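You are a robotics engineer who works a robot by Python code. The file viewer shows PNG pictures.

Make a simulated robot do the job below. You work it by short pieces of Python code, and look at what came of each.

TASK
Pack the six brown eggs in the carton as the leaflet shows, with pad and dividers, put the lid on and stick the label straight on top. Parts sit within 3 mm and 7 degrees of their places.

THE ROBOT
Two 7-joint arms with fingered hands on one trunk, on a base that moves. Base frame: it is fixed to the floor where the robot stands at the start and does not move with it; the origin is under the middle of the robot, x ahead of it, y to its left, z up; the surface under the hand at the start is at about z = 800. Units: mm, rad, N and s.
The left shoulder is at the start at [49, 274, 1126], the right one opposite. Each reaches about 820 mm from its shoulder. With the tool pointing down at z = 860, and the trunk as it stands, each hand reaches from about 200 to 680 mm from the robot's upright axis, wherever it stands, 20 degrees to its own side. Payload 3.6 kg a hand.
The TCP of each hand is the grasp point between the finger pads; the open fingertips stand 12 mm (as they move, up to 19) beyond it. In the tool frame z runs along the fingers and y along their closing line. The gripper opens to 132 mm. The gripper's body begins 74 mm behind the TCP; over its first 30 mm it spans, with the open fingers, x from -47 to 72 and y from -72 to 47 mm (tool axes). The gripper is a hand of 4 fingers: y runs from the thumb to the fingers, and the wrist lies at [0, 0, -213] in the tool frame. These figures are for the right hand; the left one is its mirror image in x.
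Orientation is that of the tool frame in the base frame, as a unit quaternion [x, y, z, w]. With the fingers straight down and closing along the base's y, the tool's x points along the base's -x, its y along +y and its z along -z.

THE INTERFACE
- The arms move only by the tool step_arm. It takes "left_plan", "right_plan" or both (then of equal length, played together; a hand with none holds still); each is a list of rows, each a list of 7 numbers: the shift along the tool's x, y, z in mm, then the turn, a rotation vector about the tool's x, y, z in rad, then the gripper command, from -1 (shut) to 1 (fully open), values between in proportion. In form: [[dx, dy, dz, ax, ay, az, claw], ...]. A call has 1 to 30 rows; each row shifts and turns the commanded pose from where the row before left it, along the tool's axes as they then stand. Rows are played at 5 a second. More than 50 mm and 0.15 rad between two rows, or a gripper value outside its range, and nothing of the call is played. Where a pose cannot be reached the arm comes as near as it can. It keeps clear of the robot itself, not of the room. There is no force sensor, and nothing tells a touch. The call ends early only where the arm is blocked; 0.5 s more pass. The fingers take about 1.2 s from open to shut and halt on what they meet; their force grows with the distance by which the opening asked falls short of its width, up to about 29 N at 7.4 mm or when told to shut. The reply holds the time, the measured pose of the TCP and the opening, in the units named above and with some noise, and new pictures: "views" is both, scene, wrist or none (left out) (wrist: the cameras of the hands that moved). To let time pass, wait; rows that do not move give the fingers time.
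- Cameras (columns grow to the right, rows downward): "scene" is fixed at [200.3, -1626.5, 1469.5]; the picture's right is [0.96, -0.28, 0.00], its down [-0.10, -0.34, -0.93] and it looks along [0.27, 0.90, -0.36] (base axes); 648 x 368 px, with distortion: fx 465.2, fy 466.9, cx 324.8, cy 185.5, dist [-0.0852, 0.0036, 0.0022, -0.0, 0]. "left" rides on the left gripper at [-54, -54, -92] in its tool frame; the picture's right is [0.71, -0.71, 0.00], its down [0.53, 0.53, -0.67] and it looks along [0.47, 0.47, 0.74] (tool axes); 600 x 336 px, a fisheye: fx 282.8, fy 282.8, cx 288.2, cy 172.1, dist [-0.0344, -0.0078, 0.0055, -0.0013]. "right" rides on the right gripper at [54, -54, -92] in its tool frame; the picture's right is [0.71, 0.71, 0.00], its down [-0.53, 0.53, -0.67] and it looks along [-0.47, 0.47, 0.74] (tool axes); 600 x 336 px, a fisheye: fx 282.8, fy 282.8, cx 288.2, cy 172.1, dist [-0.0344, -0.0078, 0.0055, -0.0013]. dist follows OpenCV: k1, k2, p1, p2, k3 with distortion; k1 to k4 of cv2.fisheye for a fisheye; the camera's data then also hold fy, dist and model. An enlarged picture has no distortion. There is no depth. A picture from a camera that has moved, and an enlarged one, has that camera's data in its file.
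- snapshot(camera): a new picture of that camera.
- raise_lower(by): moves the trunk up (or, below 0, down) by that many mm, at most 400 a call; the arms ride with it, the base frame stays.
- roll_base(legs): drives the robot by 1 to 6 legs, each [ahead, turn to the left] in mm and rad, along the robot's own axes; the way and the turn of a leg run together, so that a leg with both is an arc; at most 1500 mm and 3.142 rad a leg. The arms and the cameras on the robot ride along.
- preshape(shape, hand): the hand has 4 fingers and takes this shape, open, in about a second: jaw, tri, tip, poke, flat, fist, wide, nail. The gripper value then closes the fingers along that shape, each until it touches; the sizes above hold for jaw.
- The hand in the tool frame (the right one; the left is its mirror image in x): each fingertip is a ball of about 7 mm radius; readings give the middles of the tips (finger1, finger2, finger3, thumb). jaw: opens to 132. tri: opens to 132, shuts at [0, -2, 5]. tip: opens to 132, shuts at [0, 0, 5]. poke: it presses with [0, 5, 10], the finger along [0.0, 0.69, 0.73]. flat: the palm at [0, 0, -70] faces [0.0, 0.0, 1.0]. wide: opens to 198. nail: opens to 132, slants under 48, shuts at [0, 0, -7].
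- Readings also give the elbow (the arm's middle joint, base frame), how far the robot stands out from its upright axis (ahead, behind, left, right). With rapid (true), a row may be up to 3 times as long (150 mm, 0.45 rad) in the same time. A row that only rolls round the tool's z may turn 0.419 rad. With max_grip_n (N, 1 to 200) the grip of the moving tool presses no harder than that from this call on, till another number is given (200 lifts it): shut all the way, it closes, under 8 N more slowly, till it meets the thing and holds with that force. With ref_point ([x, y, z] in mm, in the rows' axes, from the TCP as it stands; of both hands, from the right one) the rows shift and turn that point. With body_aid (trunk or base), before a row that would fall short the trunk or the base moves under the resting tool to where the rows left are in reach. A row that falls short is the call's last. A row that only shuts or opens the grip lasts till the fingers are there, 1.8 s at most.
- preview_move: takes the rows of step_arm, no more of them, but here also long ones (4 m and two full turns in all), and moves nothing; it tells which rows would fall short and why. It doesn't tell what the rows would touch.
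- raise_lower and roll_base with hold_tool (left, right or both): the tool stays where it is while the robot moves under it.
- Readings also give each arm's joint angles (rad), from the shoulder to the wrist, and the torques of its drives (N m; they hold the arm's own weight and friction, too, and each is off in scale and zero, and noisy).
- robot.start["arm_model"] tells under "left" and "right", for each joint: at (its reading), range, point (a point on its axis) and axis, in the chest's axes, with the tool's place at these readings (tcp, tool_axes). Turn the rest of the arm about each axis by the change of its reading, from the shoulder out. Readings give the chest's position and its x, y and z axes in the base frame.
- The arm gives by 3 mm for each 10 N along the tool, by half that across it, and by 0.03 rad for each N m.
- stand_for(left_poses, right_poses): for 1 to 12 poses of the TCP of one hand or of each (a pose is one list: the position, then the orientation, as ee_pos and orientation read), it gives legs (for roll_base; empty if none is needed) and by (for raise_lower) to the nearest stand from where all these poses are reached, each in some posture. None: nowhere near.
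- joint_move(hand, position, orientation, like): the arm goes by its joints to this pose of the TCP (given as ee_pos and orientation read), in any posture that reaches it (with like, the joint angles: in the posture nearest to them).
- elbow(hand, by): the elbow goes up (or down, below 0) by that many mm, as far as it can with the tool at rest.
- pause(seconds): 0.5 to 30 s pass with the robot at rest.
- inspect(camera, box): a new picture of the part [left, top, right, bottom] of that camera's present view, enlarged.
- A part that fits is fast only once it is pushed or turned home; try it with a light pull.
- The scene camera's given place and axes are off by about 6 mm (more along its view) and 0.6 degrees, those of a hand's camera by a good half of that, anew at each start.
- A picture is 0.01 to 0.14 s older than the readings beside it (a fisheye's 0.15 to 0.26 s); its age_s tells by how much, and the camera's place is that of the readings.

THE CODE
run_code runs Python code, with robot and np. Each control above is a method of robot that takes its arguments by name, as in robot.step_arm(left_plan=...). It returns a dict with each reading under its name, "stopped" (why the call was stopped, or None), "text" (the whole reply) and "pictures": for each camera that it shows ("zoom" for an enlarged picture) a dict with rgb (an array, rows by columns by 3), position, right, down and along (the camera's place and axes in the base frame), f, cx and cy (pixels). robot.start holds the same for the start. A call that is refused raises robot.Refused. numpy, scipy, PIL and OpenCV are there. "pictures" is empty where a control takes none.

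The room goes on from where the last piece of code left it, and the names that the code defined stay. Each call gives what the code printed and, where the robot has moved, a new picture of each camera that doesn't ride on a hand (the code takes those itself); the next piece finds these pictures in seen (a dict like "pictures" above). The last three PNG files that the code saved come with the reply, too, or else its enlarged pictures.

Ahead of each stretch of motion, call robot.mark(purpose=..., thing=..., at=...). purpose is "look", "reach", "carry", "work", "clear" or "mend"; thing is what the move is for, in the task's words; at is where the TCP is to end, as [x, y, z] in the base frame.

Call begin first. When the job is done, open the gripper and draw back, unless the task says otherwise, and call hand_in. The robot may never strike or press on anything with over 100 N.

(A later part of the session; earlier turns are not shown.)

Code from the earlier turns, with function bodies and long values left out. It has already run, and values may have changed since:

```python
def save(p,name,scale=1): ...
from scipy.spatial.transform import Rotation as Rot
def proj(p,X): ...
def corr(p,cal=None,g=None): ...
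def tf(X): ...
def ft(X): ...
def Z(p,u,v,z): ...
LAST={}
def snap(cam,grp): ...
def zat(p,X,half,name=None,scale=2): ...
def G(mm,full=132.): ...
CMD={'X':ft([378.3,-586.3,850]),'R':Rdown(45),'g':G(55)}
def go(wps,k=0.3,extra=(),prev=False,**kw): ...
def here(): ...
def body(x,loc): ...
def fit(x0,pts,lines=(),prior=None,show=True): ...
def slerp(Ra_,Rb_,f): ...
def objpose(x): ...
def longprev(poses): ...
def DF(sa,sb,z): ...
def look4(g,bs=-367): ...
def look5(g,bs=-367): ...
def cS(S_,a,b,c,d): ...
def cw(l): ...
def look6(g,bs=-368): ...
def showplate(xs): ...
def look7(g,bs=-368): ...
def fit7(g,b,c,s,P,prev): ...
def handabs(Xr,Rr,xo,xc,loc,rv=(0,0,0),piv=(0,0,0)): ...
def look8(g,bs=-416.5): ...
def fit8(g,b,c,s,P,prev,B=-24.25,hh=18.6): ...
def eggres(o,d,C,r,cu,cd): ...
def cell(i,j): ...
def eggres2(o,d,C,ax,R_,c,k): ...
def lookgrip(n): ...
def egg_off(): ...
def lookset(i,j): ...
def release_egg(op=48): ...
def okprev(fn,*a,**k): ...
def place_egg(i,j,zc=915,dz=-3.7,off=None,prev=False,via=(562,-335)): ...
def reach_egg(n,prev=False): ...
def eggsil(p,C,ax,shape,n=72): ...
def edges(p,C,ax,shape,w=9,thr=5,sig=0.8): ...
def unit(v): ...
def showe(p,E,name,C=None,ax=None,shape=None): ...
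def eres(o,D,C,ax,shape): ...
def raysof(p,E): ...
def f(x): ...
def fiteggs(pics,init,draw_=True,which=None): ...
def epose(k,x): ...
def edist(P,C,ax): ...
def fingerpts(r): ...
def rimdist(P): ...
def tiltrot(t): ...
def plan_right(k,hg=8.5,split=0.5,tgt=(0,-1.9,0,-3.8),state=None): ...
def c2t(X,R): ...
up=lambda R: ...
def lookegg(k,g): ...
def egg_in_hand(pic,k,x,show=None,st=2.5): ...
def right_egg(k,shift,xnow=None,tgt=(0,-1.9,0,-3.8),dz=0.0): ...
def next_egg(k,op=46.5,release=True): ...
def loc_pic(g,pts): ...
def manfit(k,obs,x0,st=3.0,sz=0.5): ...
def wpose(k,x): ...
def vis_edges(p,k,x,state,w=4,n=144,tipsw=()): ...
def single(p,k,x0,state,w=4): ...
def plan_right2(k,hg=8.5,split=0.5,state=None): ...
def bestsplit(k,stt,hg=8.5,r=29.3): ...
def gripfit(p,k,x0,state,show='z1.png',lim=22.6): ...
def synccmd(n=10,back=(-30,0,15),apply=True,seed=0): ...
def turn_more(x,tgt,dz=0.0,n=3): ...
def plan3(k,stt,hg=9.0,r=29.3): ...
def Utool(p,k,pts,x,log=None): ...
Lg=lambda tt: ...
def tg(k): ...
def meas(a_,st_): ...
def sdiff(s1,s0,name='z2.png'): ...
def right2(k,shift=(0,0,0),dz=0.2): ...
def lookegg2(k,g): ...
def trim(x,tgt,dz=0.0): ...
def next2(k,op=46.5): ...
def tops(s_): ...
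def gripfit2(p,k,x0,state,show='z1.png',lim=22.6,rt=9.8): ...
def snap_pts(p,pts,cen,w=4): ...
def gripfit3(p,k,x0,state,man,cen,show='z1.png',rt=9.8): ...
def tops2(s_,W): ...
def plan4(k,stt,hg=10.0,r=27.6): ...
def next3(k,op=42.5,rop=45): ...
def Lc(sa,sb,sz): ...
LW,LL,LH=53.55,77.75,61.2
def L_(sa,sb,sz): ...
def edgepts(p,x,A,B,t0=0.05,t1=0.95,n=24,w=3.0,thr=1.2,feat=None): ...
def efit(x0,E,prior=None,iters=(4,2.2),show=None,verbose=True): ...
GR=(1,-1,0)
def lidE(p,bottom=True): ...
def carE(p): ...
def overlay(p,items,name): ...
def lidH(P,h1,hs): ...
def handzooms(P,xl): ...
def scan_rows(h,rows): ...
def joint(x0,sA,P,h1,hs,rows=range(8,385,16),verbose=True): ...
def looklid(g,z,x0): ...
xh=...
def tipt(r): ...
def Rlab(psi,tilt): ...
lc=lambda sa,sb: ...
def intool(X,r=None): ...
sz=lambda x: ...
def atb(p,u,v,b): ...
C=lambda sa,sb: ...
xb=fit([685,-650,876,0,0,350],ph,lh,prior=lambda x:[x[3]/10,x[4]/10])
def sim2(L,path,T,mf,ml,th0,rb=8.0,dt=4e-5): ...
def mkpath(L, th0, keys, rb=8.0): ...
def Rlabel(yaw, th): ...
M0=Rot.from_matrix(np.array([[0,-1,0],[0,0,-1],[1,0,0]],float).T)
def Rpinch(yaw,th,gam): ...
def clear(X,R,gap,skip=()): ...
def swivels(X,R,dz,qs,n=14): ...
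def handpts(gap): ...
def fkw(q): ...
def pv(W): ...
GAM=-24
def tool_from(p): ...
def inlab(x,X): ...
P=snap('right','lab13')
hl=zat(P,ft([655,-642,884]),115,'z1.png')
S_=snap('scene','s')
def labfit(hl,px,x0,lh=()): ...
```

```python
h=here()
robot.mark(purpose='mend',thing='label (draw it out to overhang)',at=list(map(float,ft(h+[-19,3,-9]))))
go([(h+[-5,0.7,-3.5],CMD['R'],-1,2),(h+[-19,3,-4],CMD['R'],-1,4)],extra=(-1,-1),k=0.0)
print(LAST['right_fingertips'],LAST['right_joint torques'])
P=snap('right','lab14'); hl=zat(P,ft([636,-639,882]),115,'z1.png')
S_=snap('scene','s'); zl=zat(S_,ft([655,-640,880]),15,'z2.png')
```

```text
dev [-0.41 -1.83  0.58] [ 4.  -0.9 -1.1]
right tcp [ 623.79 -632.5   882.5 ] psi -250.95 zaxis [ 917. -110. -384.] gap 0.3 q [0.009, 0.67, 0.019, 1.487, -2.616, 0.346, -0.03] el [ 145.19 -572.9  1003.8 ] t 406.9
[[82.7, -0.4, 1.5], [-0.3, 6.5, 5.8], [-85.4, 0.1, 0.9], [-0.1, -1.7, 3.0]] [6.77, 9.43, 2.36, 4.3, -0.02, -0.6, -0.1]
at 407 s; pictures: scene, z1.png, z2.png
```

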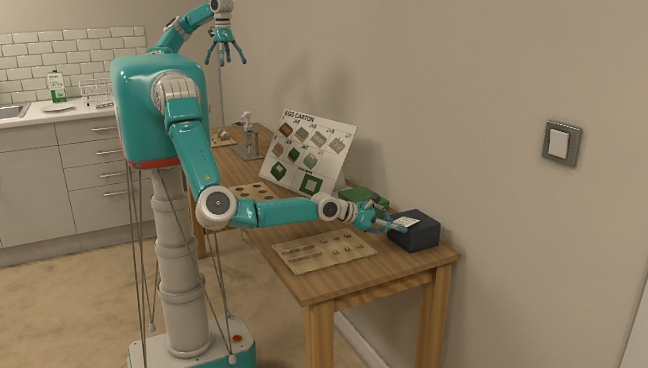

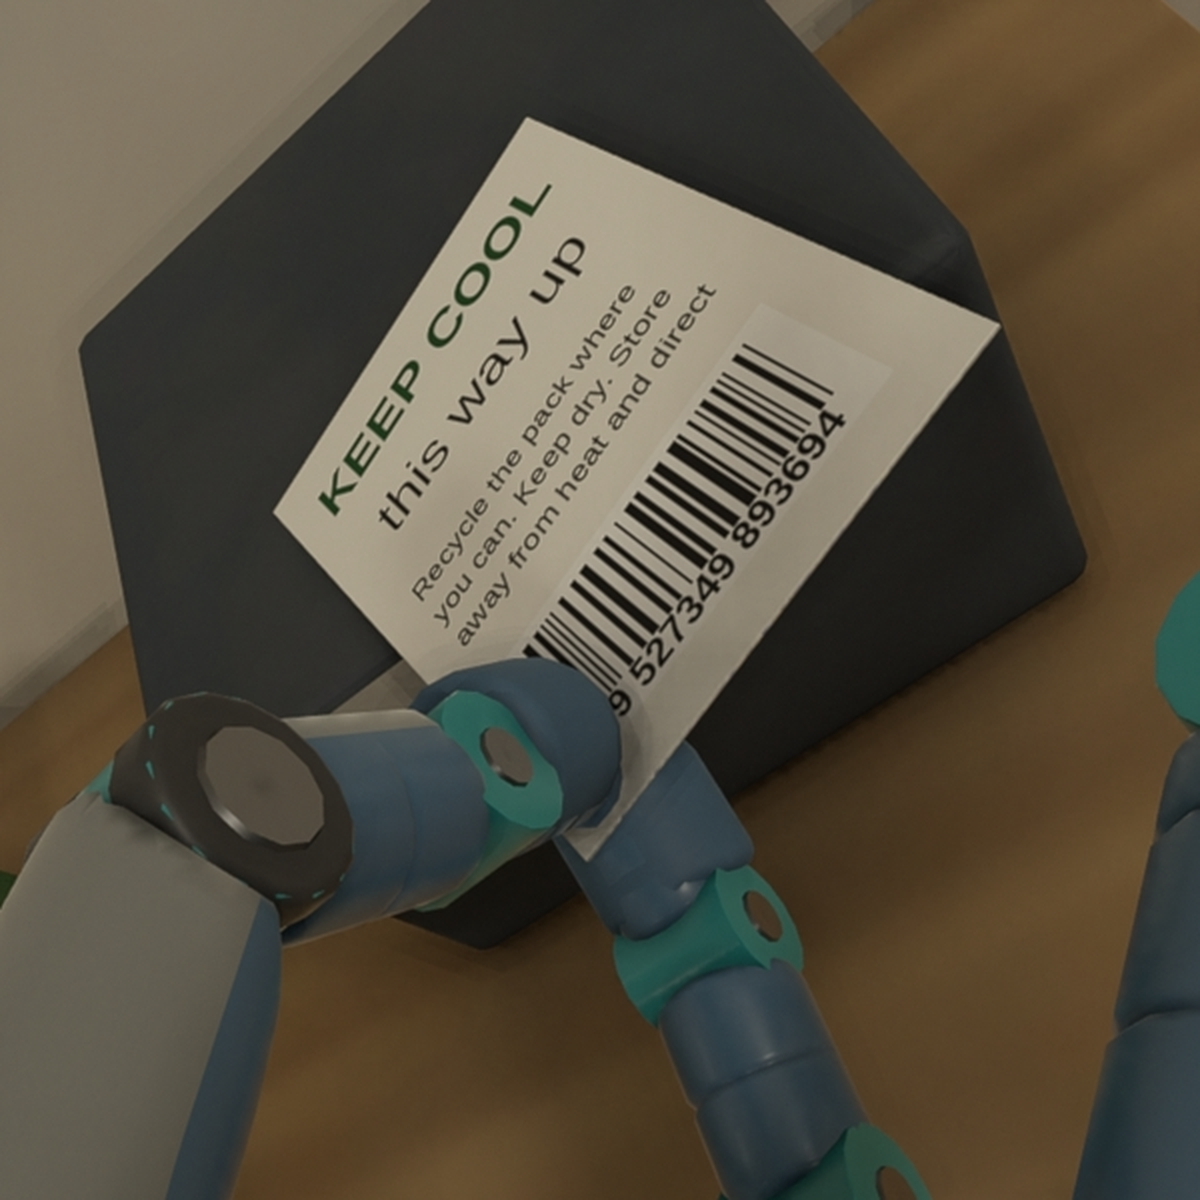

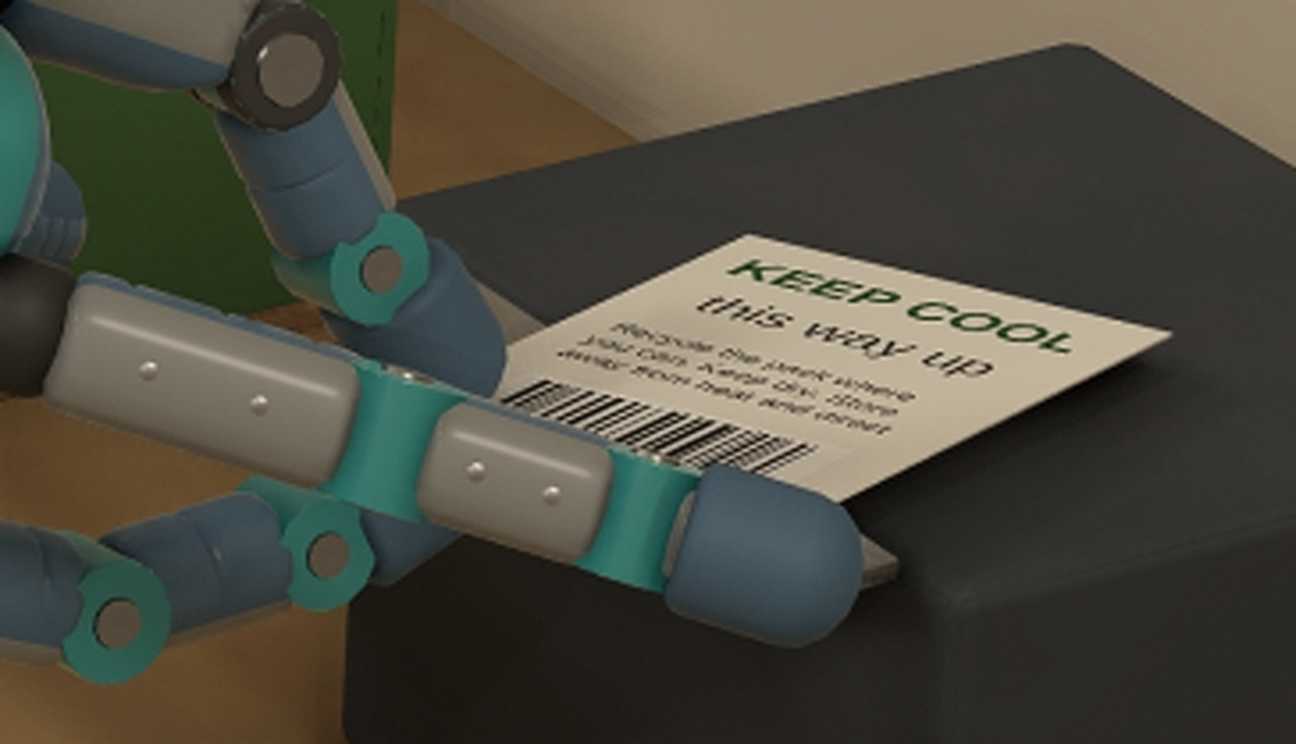

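```python
xb6=labfit(hl,{(1,-1):(527,117),(1,1):(273,513),(-1,-1):(1001,325),(-1,1):(589,862)},xb)
for p,u,v in [(zl,750,234),(zl,1173,334)]: print(tf(Z(p,u,v,874.9)))
```

```text
fit [ 666.09 -644.25  880.08 -110.98   22.25  335.42] 
 res [-0.2  0.1  0.2 -0.1  0.1  0.  -0.1 -0. ] 
 sd [0.29 0.11 0.29 5.81 4.11 2.85]
 yaw 19.1 pitch 2.3 roll -6.0 corners [array([ 618.4, -629.2,  878.5]), array([ 638.2, -685.5,  884.8]), array([ 713.7, -659.3,  881.6]), array([ 694. , -603. ,  875.3])]
 finger [-32.8  25.3  -3.9] thumb [-32.1  25.4   4.7] tool by pic [ 624.1 -630.4  883. ] cmd [ 624.2 -630.7  881.9]
[ 695.5  -604.71  874.9 ]
[ 723.79 -650.59  874.9 ]
at 407 s; pictures: none, as the robot has not moved
```

```python
h=here(); ux=np.array([np.cos(np.radians(19.1)),np.sin(np.radians(19.1)),0]); uy=np.array([-ux[1],ux[0],0])
T2=np.array([h[0],h[1],875.9])-25.3*uy-0.5*ux
robot.mark(purpose='mend',thing='label (regrip at middle of its edge)',at=list(map(float,ft(T2))))
go([(h+[0,0,-2.5],CMD['R'],-1,1),(h+[0,0,-4.5],CMD['R'],G(8),2),(h+[0,0,-6],CMD['R'],G(18),2)],extra=(G(18),G(18)),k=0.0)
print(LAST['right_fingertips'])
P=snap('right','lab15'); hl=zat(P,ft([636,-639,878]),115,'z1.png')
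S_=snap('scene','s'); zl=zat(S_,ft([655,-640,880]),15,'z2.png')
```

```text
dev [-0.18 -0.55 -0.12] [ 1.  -0.1  3.6]
right tcp [ 624.02 -631.22  875.8 ] psi -250.36 zaxis [ 917. -107. -385.] gap 18.5 q [0.012, 0.642, 0.037, 1.466, -2.58, 0.337, -0.101] el [ 145.53 -564.64  998.7 ] t 409.2
[[93.2, 0.4, -6.2], [-0.1, 15.7, 5.0], [-91.2, 0.1, -5.3], [0.3, -16.3, 4.7]]
at 409 s; pictures: scene, z1.png, z2.png
```

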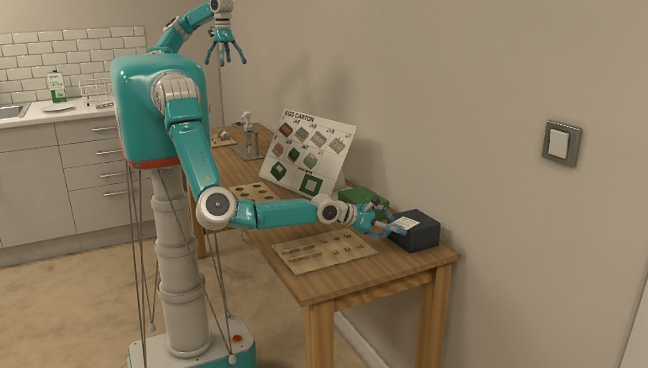

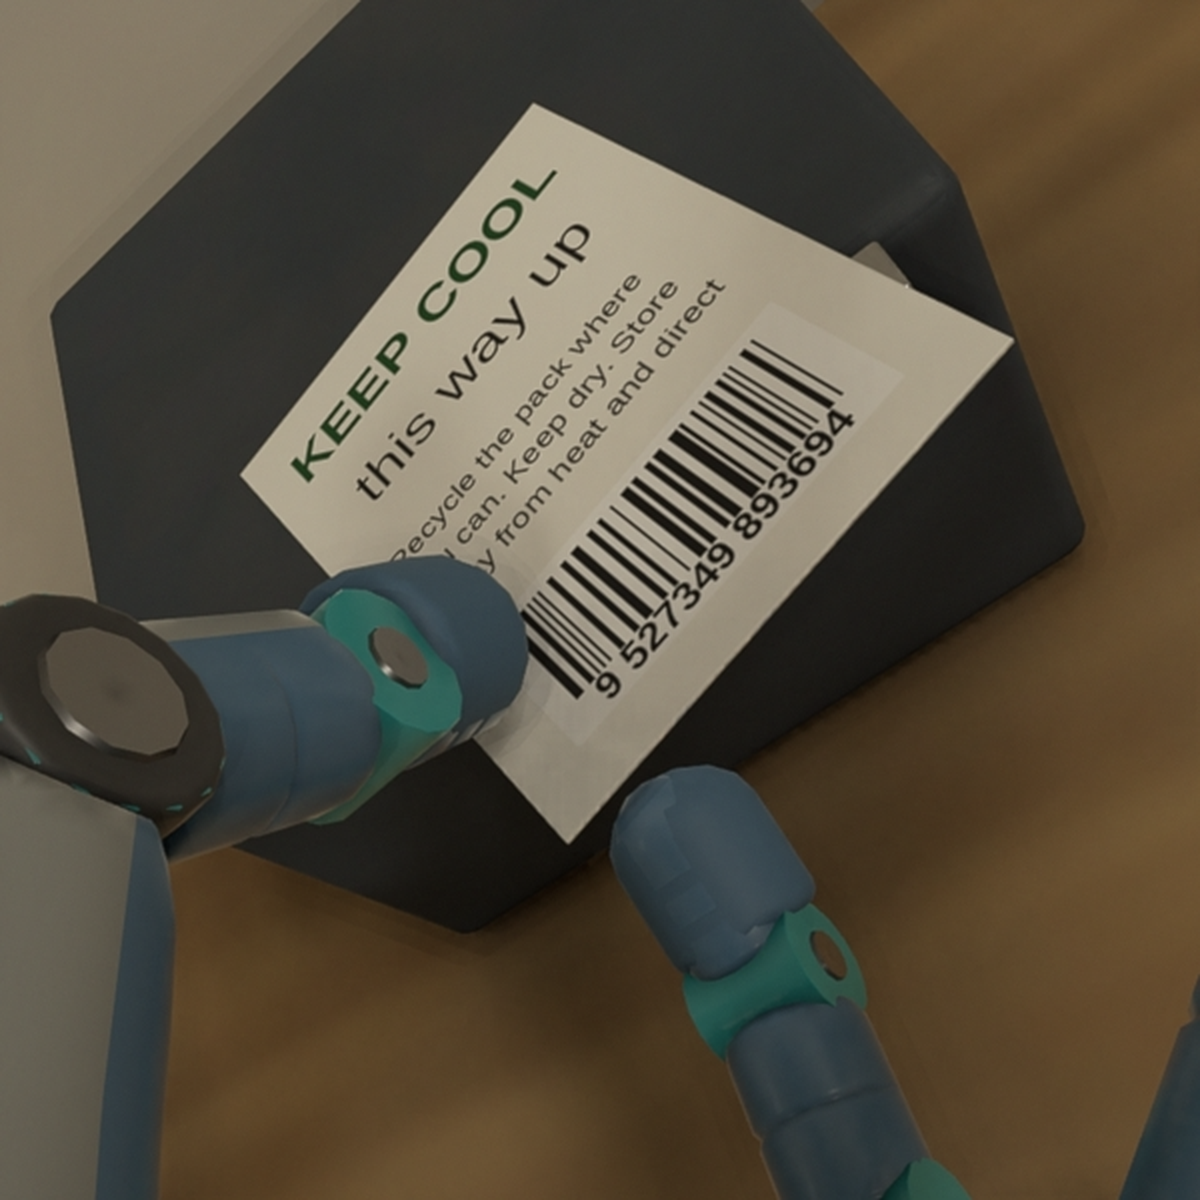

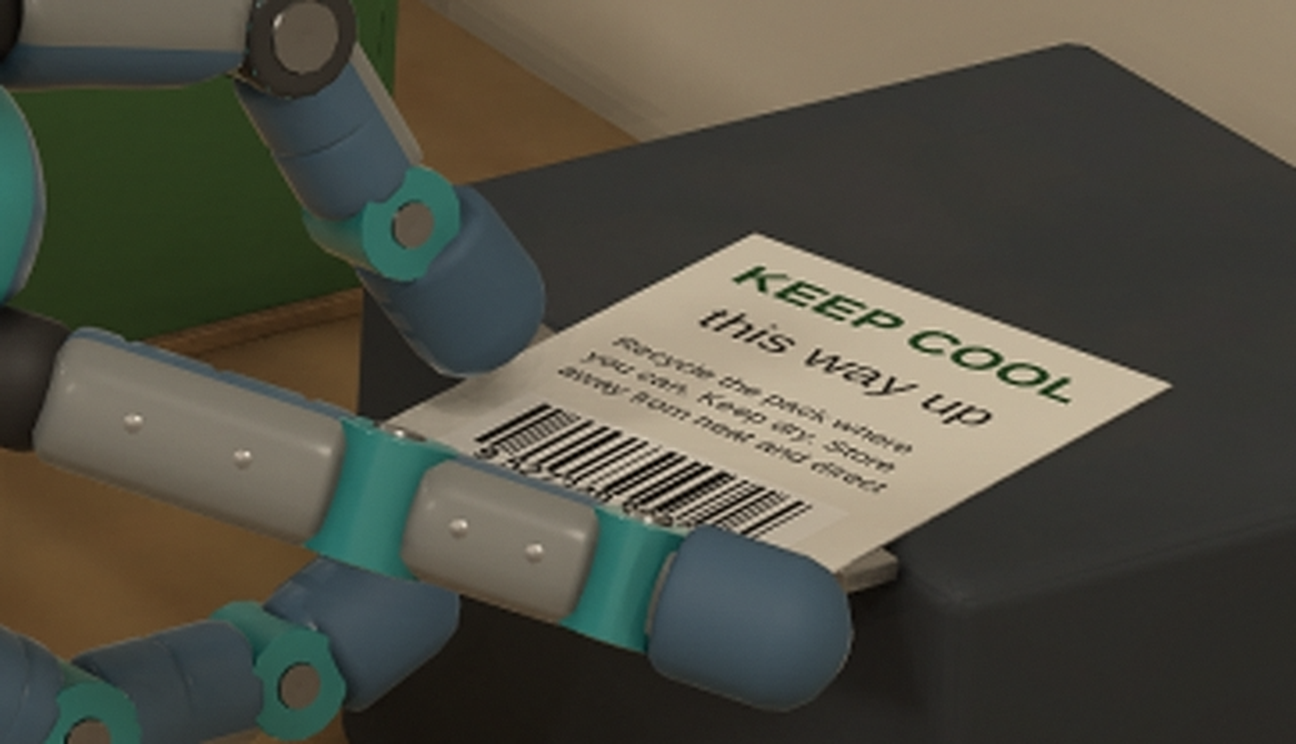

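```python
xb7=labfit(hl,{(1,-1):(533,103),(1,1):(240,475),(-1,-1):(1015,341),(-1,1):(568,844)},xb)
Xt,Rt_=tool_from(hl)
d=tf(body(xb7,(-40+6.3,0,-0.3))-(Xt+Rt_.apply([0,0,5]))); print(d)
T2=here()+d; print(clear(T2,CMD['R'],14))
go([(T2,CMD['R'],G(13),5)],extra=(G(13),G(13)),k=0.0)
P=snap('right','lab16'); hl=zat(P,ft([640,-652,878]),125,'z1.png')
```

```text
fit [ 667.95 -644.26  876.28    3.64   -1.56  323.71] 
 res [ 0.1 -0.  -0.1  0.  -0.1 -0.   0.1  0. ] 
 sd [0.28 0.11 0.29 5.78 4.13 2.82]
 yaw 18.5 pitch -0.1 roll 0.2 corners [array([ 620.5, -628.5,  876.3]), array([ 639.6, -685.4,  876.1]), array([ 715.4, -660. ,  876.3]), array([ 696.3, -603.1,  876.5])]
 finger [-38.5  24.7 -15.2] thumb [-25.4  24.8  14. ] tool by pic [ 625.2 -630.4  877.2] cmd [ 624.2 -630.7  875.9]
[  6.18 -24.07   0.59]
{'disp': 12, 'bar': 5, 'lid': 81, 'board': 14, 'wall': 147, 'table': 38}
dev [-0.87 -1.3   0.89] [ 1.  -0.1  3.6]
right tcp [ 629.51 -656.04  877.4 ] psi -250.36 zaxis [ 917. -107. -385.] gap 13.4 q [0.044, 0.731, -0.021, 1.381, -2.468, 0.272, -0.119] el [ 153.74 -584.96 1017.1 ] t 410.7
at 411 s; pictures: scene, z1.png
```

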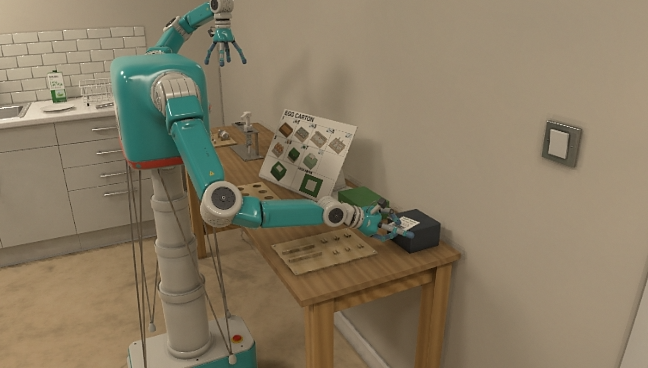

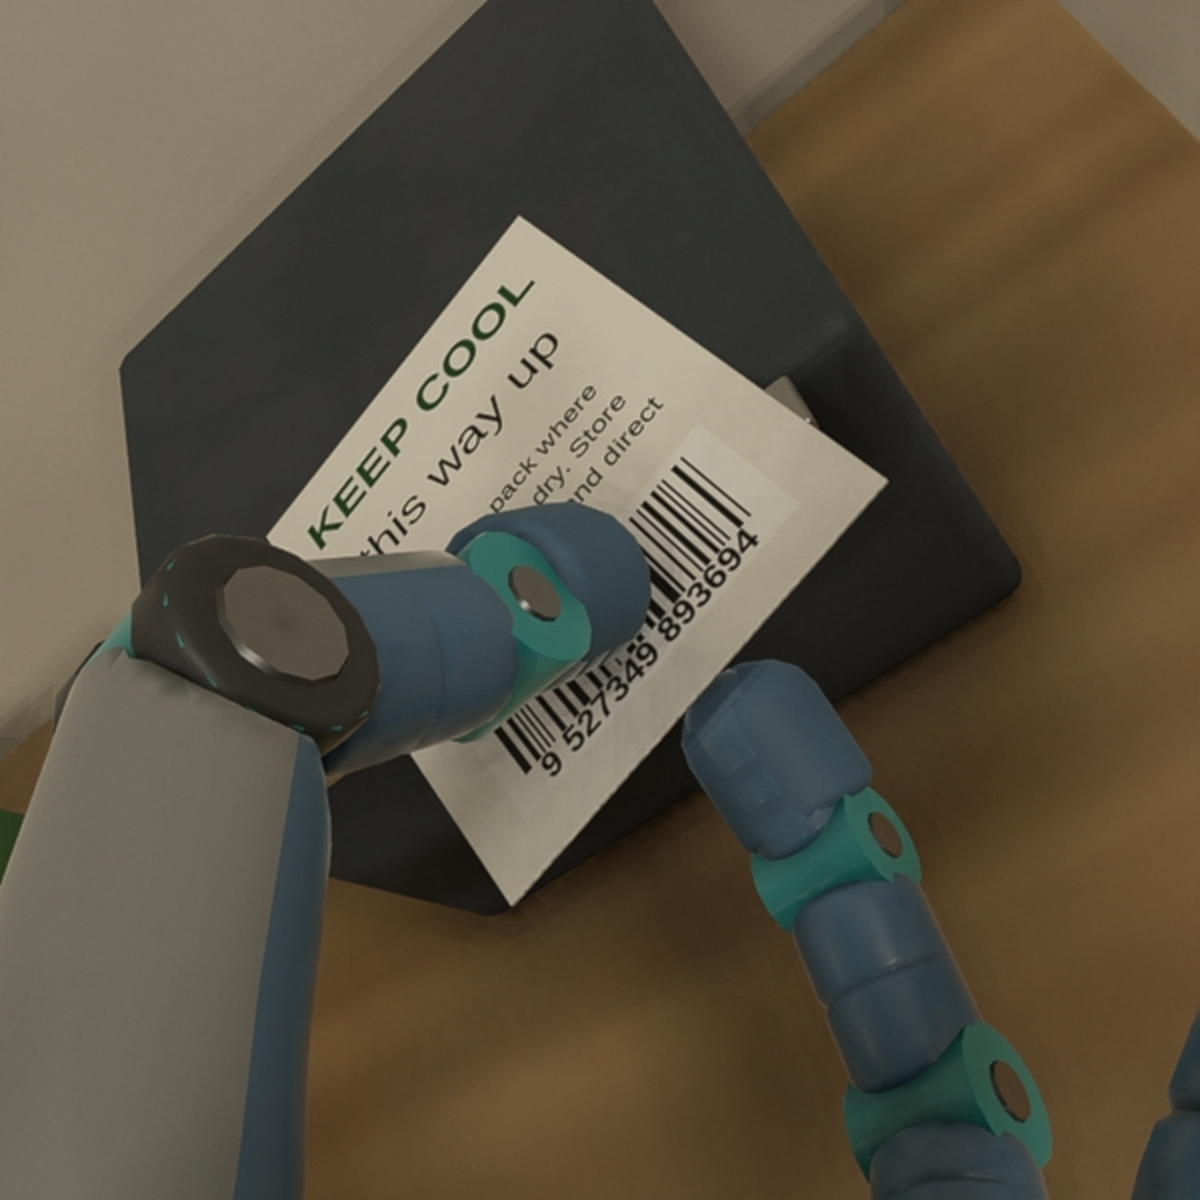

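```python
xb8=labfit(hl,{(1,-1):(519,215),(-1,-1):(889,482),(-1,1):(511,906)},xb7,[(hl,268,535,C(1,1),C(1,-1)),(hl,411,753,C(-1,1),C(1,1))])
Xt,Rt_=tool_from(hl); m_=inlab(xb8,Xt+Rt_.apply([0,0,5])); print(m_)
if abs(m_[0]+33.7)<1.3 and abs(m_[1])<2.5 and abs(m_[2]+.3)<1.5:
    go([],extra=(-1,),k=0.0,max_grip_n=6)
    h=here()
    robot.mark(purpose='carry',thing='label',at=list(map(float,ft([683,-417,900]))))
    go([(h+[0.5,0,14],CMD['R'],-1,4),(h+[-2,0,48],CMD['R'],-1,4)],extra=(-1,-1),k=0.0)
    print(LAST['right_fingertips'],LAST['right_joint torques'])
    P=snap('right','lab17'); hl=zat(P,ft(here()+[10,3,0]),135,'z1.png')
    S_=snap('scene','s'); zl=zat(S_,ft([655,-645,905]),17,'z2.png')
```

```text
fit [ 667.06 -643.32  876.48    0.82   -2.52  320.6 ] 
 res [ 0.4  0.  -0.3 -0.1  0.4  0.1  0.2  0.3] 
 sd [0.31 0.2  0.32 7.42 4.94 4.16]
 yaw 18.4 pitch -0.1 roll 0.0 corners [array([ 619.6, -627.5,  876.4]), array([ 638.5, -684.4,  876.4]), array([ 714.5, -659.2,  876.6]), array([ 695.6, -602.2,  876.6])]
 finger [-39.6  -0.  -13. ] thumb [-29.6  -0.4  11.4] tool by pic [ 630.  -653.4  877.9] cmd [ 630.4 -654.7  876.5]
[-34.16   0.11  -0.36]
dev [-0.85 -1.2   0.99] [ 1.3 -1.6  0.5]
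right tcp [ 629.53 -655.94  877.5 ] psi -250.51 zaxis [ 917. -110. -383.] gap 0.0 q [0.044, 0.73, -0.021, 1.381, -2.468, 0.272, -0.119] el [ 153.74 -584.96 1017.1 ] t 411.8
dev [ 0.68 -0.41  0.49] [ 1.3 -1.6  0.5]
right tcp [ 629.06 -655.15  925.  ] psi -250.51 zaxis [ 917. -110. -383.] gap 0.0 q [0.016, 0.759, 0.059, 1.532, -2.505, 0.417, -0.059] el [ 147.38 -597.45 1021.4 ] t 414.0
[[84.6, -0.2, -0.1], [0.0, 3.9, 5.2], [-74.4, 0.3, 3.9], [-0.1, -5.4, 4.8]] [7.03, 9.77, 2.82, 3.94, 0.02, -0.7, -0.13]
at 414 s; pictures: scene, z1.png, z2.png
```

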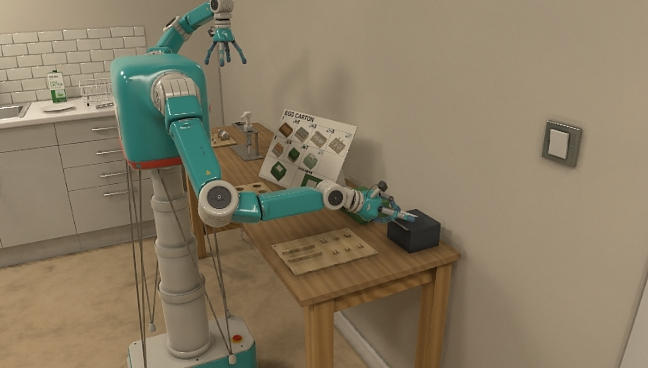

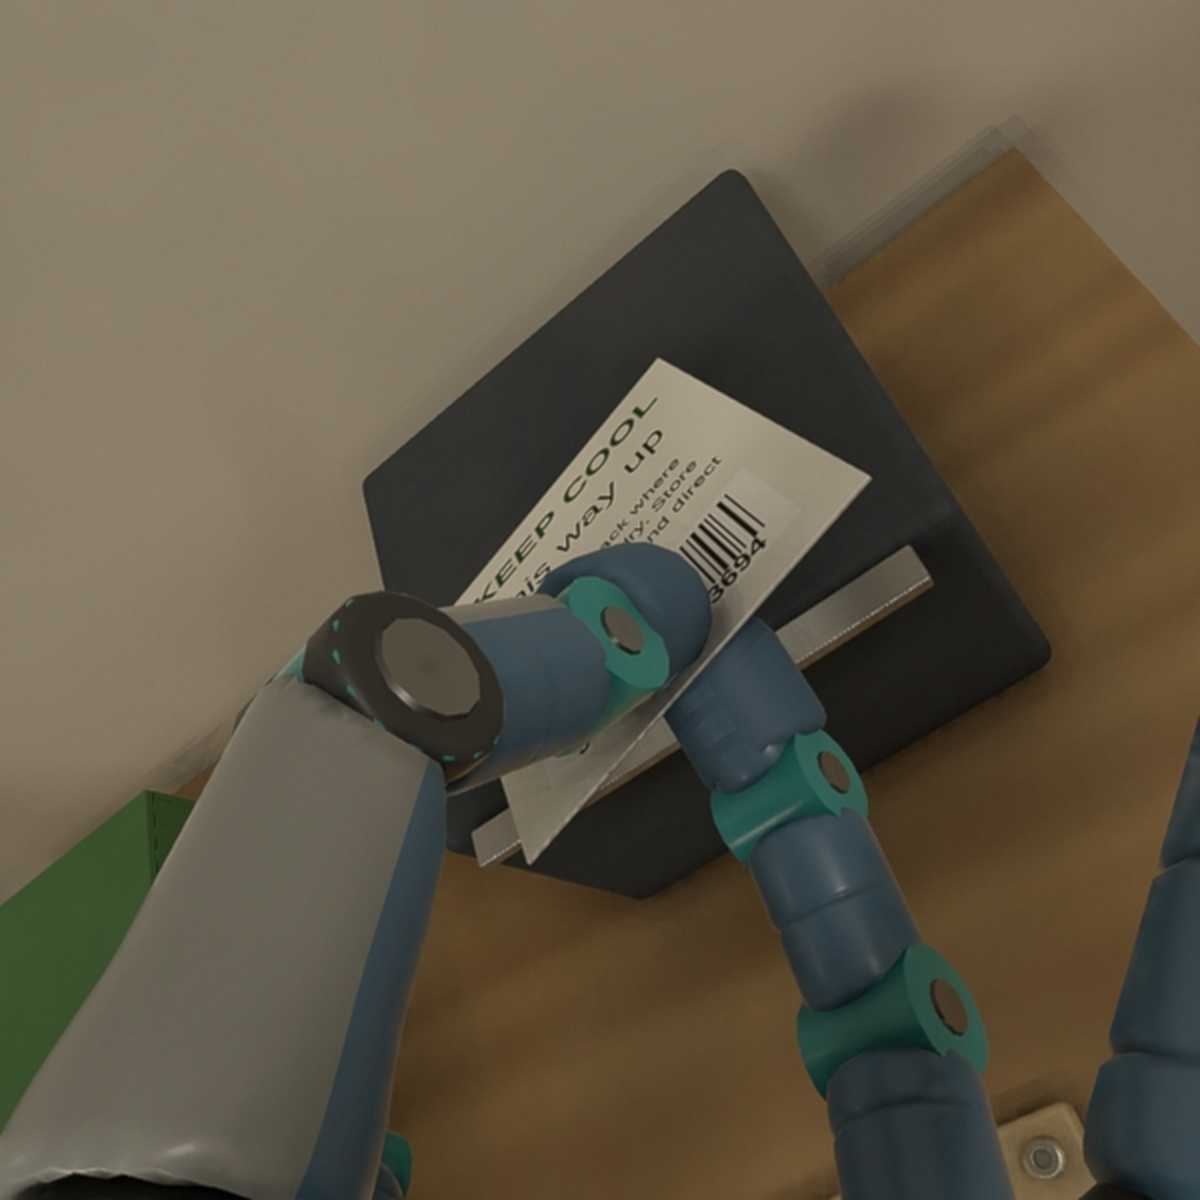

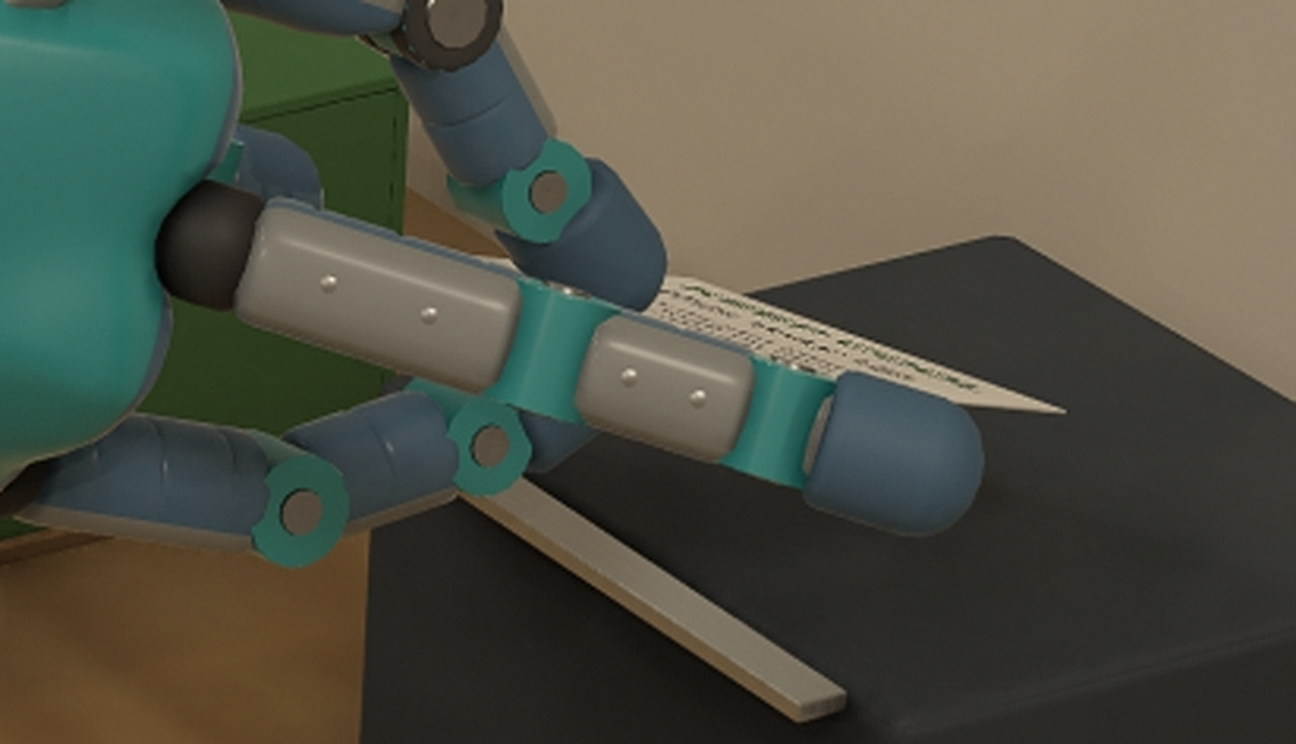

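```python
xb9=labfit(hl,{(1,-1):(658,358),(-1,-1):(872,478),(-1,1):(530,865)},[662,-644,910,-140,420,320],[(hl,453,607,C(1,1),C(1,-1)),(hl,501,776,C(-1,1),C(1,1))])
def inhand(x,hl):
    Xt,Rt_=tool_from(hl); Po,Ro=objpose(x); return Rt_.inv().apply(Po-Xt),Rt_.inv()*Ro
pH,RH=inhand(xb9,hl); print(pH,(RH*(M0.inv()*Rot.from_rotvec([0,0,np.radians(-GAM)])).inv()).as_rotvec(degrees=True))
print('scene check',proj(corr(zl),body(xb9,C(1,-1)))[0]*2,proj(corr(zl),body(xb9,C(1,1)))[0]*2)
xLid=xh[:6].copy(); print('lid',xLid, tf(body(xLid,(0,0,LH))))
sA=zat(S_,ft([683,-392,833]),21,None); overlay(sA,[(body(xLid,L_(sa,sb,1)),(255,0,0)) for sa in(-1,1) for sb in(-1,1)],'z1.png')
LY=90+np.degrees(xLid[5]/1000); LC=tf(body(xLid,(0,0,LH)))
def labpose(th,dz=0.0,du=0.0,dv=0.0,yaw=None):
    """hand pose with the label's far edge at its place (du along, dv across), dz above the lid, tilted th"""
    yaw=LY if yaw is None else yaw; Rl=Rlabel(yaw,th); R0_=Rlabel(yaw,0)
    far=ft(LC)+R0_.apply([40+du,dv,dz+0.6]); Po=far-Rl.apply([40,0,0]); Rt=Rl*RH.inv(); return tf(Po-Rt.apply(pH)),Rt
for th in (25,28,32,40,50):
    X,R=labpose(th); print(th,X.round(1),clear(X,R,0),clear(X,R,10)['lid'])
X1,R1=labpose(30,8)
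W=[(np.array([632,-560,945.]),slerp(CMD['R'],R1,0.4),-1,6),(np.array([668,-455,935.]),slerp(CMD['R'],R1,0.85),-1,6),(X1,R1,-1,5)]
ok,seq=pv(W); print(ok)
for X,R,_ in seq[::2]: print(tf(X).round(0),clear(tf(X),R,0),'label low',min(tf(X+R.apply(pH+RH.apply(C(1,s))))[2] for s in(-1,1)).round(0))
for th in (22,40,52): print(th,pv(W+[(*labpose(th),-1,6)])[0])
```

```text
fit [ 663.53 -645.69  910.68  -60.01  364.69  316.14] 
 res [-0.   0.   0.  -0.  -0.1  0.   0.  -0.1] 
 sd [0.36 0.22 0.4  6.2  4.37 4.59]
 yaw 18.3 pitch 21.1 roll -0.1 corners [array([ 618.7, -628.9,  925. ]), array([ 637.5, -685.9,  925.1]), array([ 708.4, -662.4,  896.3]), array([ 689.5, -605.5,  896.3])]
 finger [-33.3  -0.4  -3.9] thumb [-33.   -0.    5.4] tool by pic [ 629.6 -655.1  924.5] cmd [ 628.4 -654.7  924.5]
[-13.21  -2.17  35.4 ] [3.26 0.93 1.89]
scene check [1062.06  401.52] [691.69 270.71]
lid [ 683.02 -391.7   802.85    1.05   -3.19   15.69] [ 682.82 -391.76  864.05]
25 [ 681.6 -422.2  897.8] {'disp': 44, 'bar': 50, 'lid': 2, 'board': 77, 'wall': 22, 'table': 66} 0
28 [ 681.6 -420.4  901.4] {'disp': 53, 'bar': 59, 'lid': 8, 'board': 81, 'wall': 22, 'table': 72} 6
32 [ 681.5 -417.6  906.1] {'disp': 65, 'bar': 72, 'lid': 16, 'board': 87, 'wall': 22, 'table': 78} 14
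40 [ 681.4 -411.2  914.9] {'disp': 90, 'bar': 96, 'lid': 32, 'board': 95, 'wall': 22, 'table': 83} 30
50 [ 681.3 -401.6  924.4] {'disp': 118, 'bar': 127, 'lid': 40, 'board': 104, 'wall': 22, 'table': 89} 40
OK
[ 628. -646.  928.] {'disp': 43, 'bar': 38, 'lid': 86, 'board': 67, 'wall': 152, 'table': 93} label low 899.0
[ 627. -615.  937.] {'disp': 51, 'bar': 46, 'lid': 72, 'board': 77, 'wall': 150, 'table': 103} label low 906.0
[ 630. -578.  944.] {'disp': 56, 'bar': 53, 'lid': 67, 'board': 85, 'wall': 130, 'table': 111} label low 911.0
[ 636. -542.  945.] {'disp': 59, 'bar': 57, 'lid': 68, 'board': 89, 'wall': 107, 'table': 113} label low 910.0
[ 649. -503.  942.] {'disp': 59, 'bar': 60, 'lid': 66, 'board': 92, 'wall': 78, 'table': 111} label low 906.0
[ 663. -467.  937.] {'disp': 67, 'bar': 74, 'lid': 53, 'board': 96, 'wall': 52, 'table': 108} label low 900.0
[ 672. -445.  931.] {'disp': 76, 'bar': 78, 'lid': 42, 'board': 97, 'wall': 37, 'table': 103} label low 893.0
[ 678. -427.  920.] {'disp': 69, 'bar': 74, 'lid': 28, 'board': 94, 'wall': 26, 'table': 92} label low 881.0
[ 682. -419.  912.] {'disp': 65, 'bar': 71, 'lid': 20, 'board': 90, 'wall': 22, 'table': 84} label low 873.0
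22 OK
40 OK
52 OK
at 414 s; pictures: scene, z1.png
```

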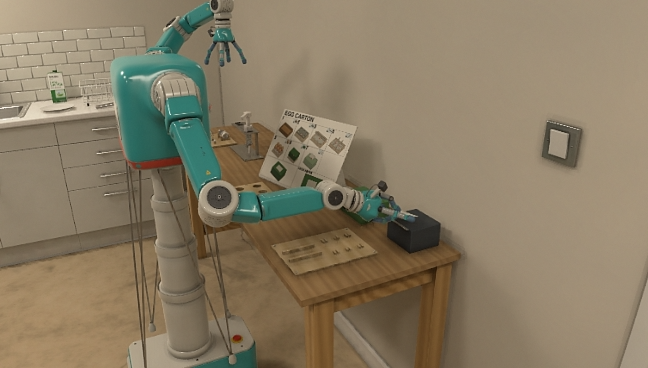

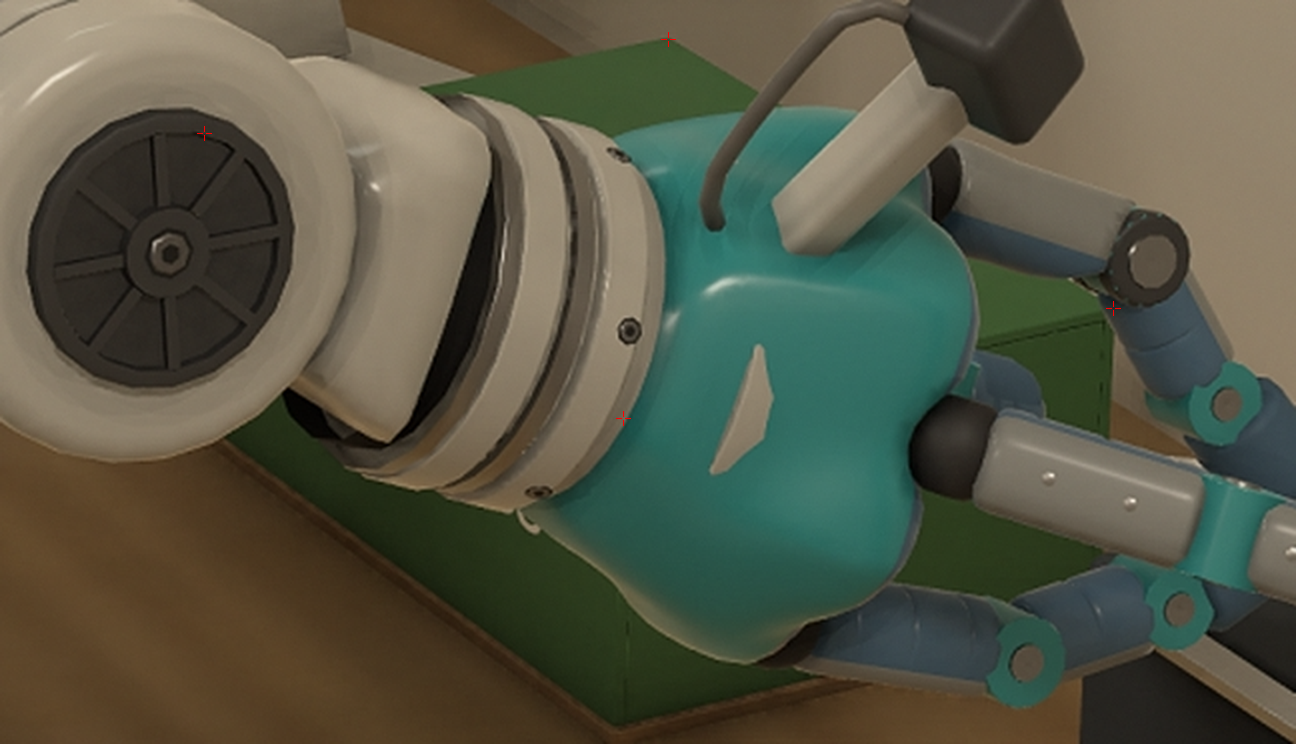

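```python
robot.mark(purpose='carry',thing='label',at=list(map(float,ft(labpose(30)[0]))))
go(W,extra=(-1,-1),k=0.3)
print(LAST['right_fingertips'])
P=snap('right','lab18'); save(P,'z3.png',2); hl=zat(P,ft(LC+[0,0,15]),150,'z1.png')
S_=snap('scene','s'); zl=zat(S_,ft(LC+[0,0,0]),18,'z2.png')
```

```text
dev [0.63 0.66 0.5 ] [-2.4  0.1 -5. ]
right tcp [ 682.17 -418.36  912.3 ] psi -178.63 zaxis [ 384.  770. -510.] gap 0.0 q [1.234, 0.93, -2.073, 0.916, -2.642, -0.89, 0.714] el [ 381.   -559.24 1209.6 ] t 418.2
[[78.7, 0.2, 2.7], [0.0, 3.9, 5.2], [-74.4, 0.3, 3.9], [-0.1, -5.4, 4.8]]
at 418 s; pictures: scene, z3.png, z1.png, z2.png
```

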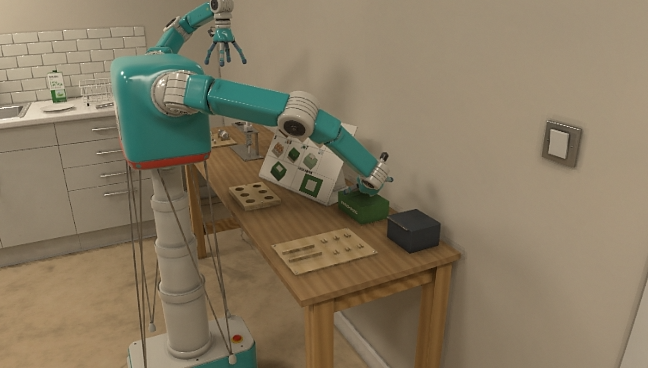

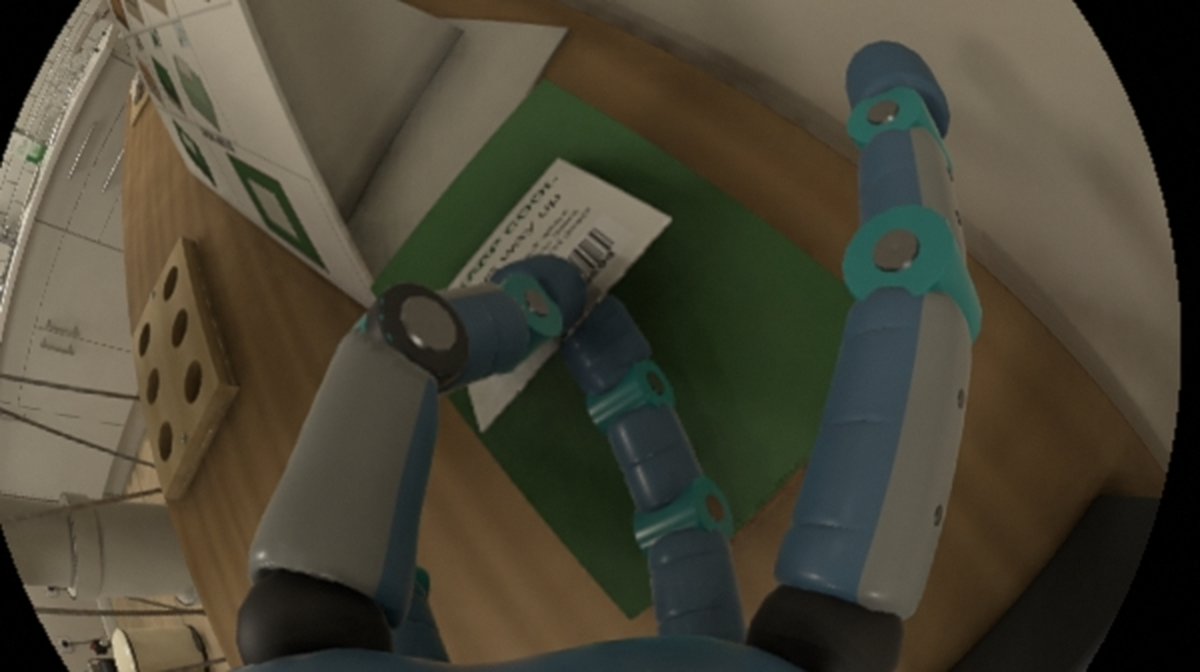

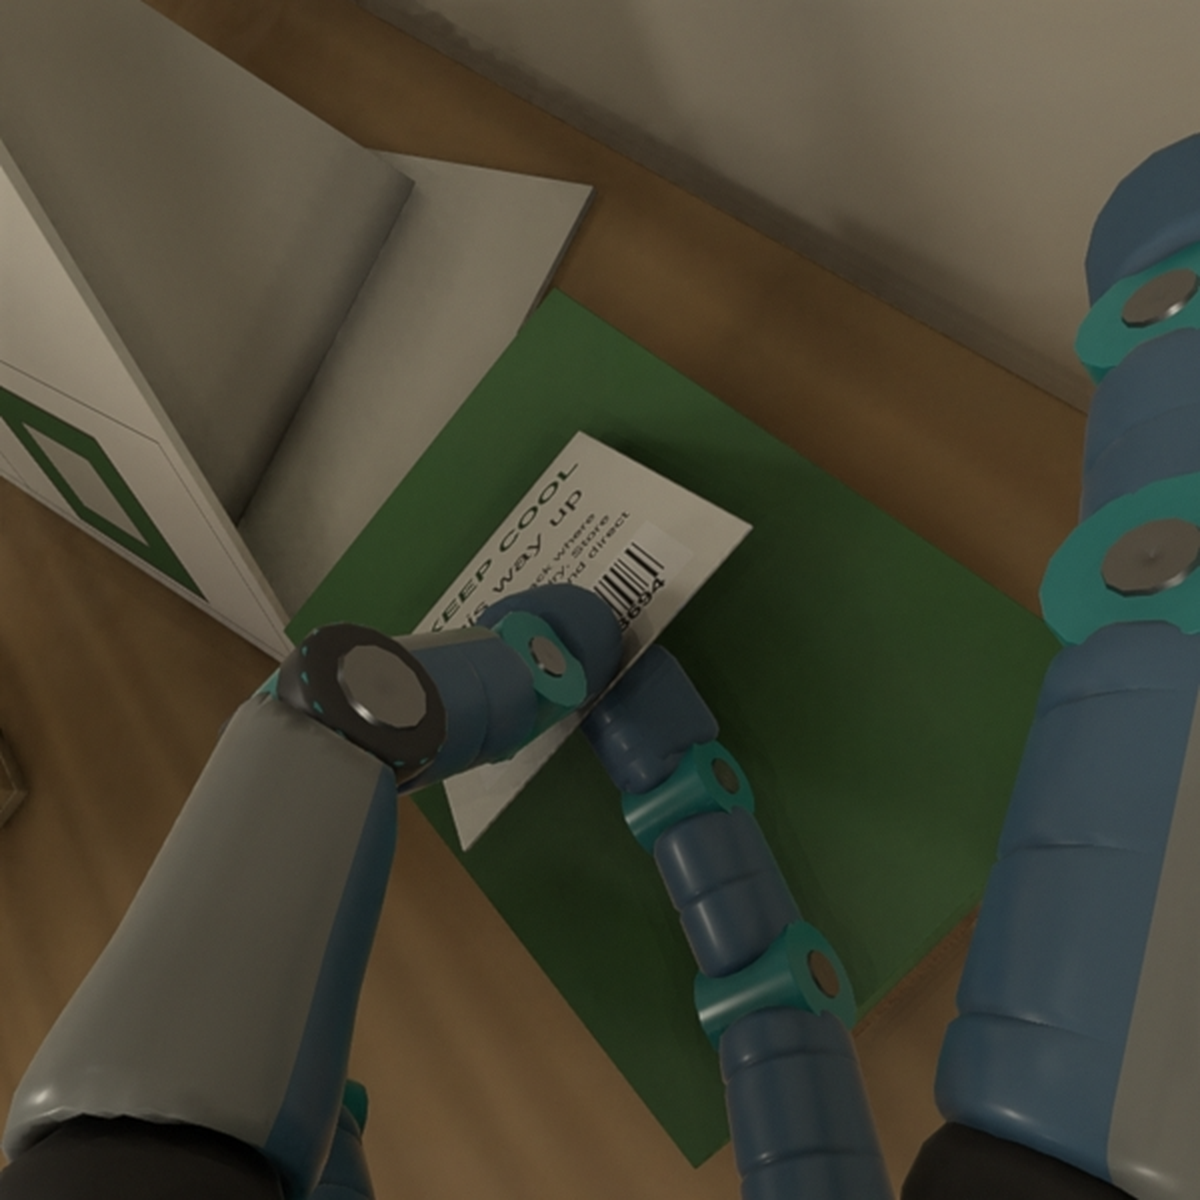

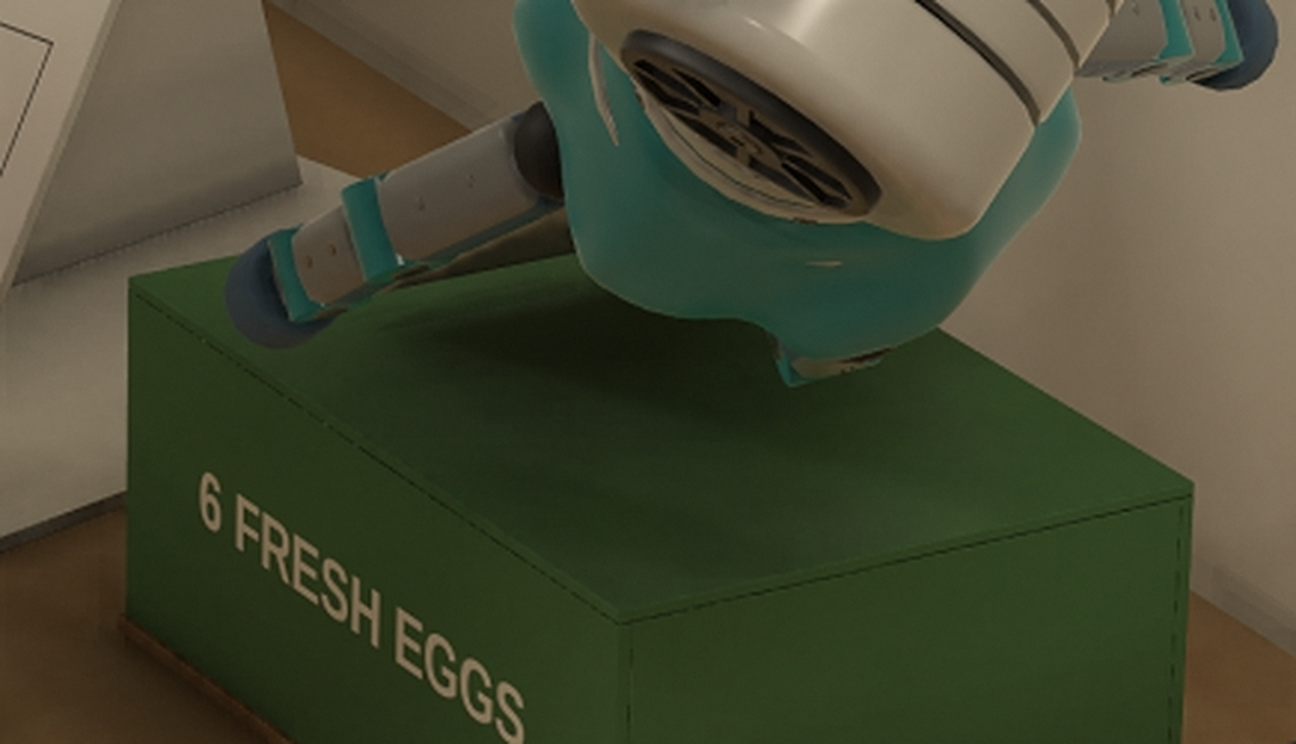

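```python
print(GR)
xL=fit(xLid,[(hl,556,288,L_(1,1,1)),(hl,284,632,L_(-1,1,1)),(hl,694,1168,L_(-1,-1,1))],[(hl,1045,622,L_(1,1,1),L_(1,-1,1))],prior=lambda x:[(x[3]-1)/3,(x[4]+3)/3])
x0=np.r_[tf(CMD['X']+CMD['R'].apply(pH)),0,0,0]
Rw=CMD['R']*RH
```

```text
(1, -1, 0)
fit [ 681.08 -388.54  804.78    0.41   -2.47   14.27] 
 res [-0.5 -0.3  0.4 -0.2  0.3  0.1 -0.4 -0.2  0.2] 
 sd [0.27 0.33 0.44 2.82 2.93 3.01]
at 418 s; pictures: none, as the robot has not moved
```

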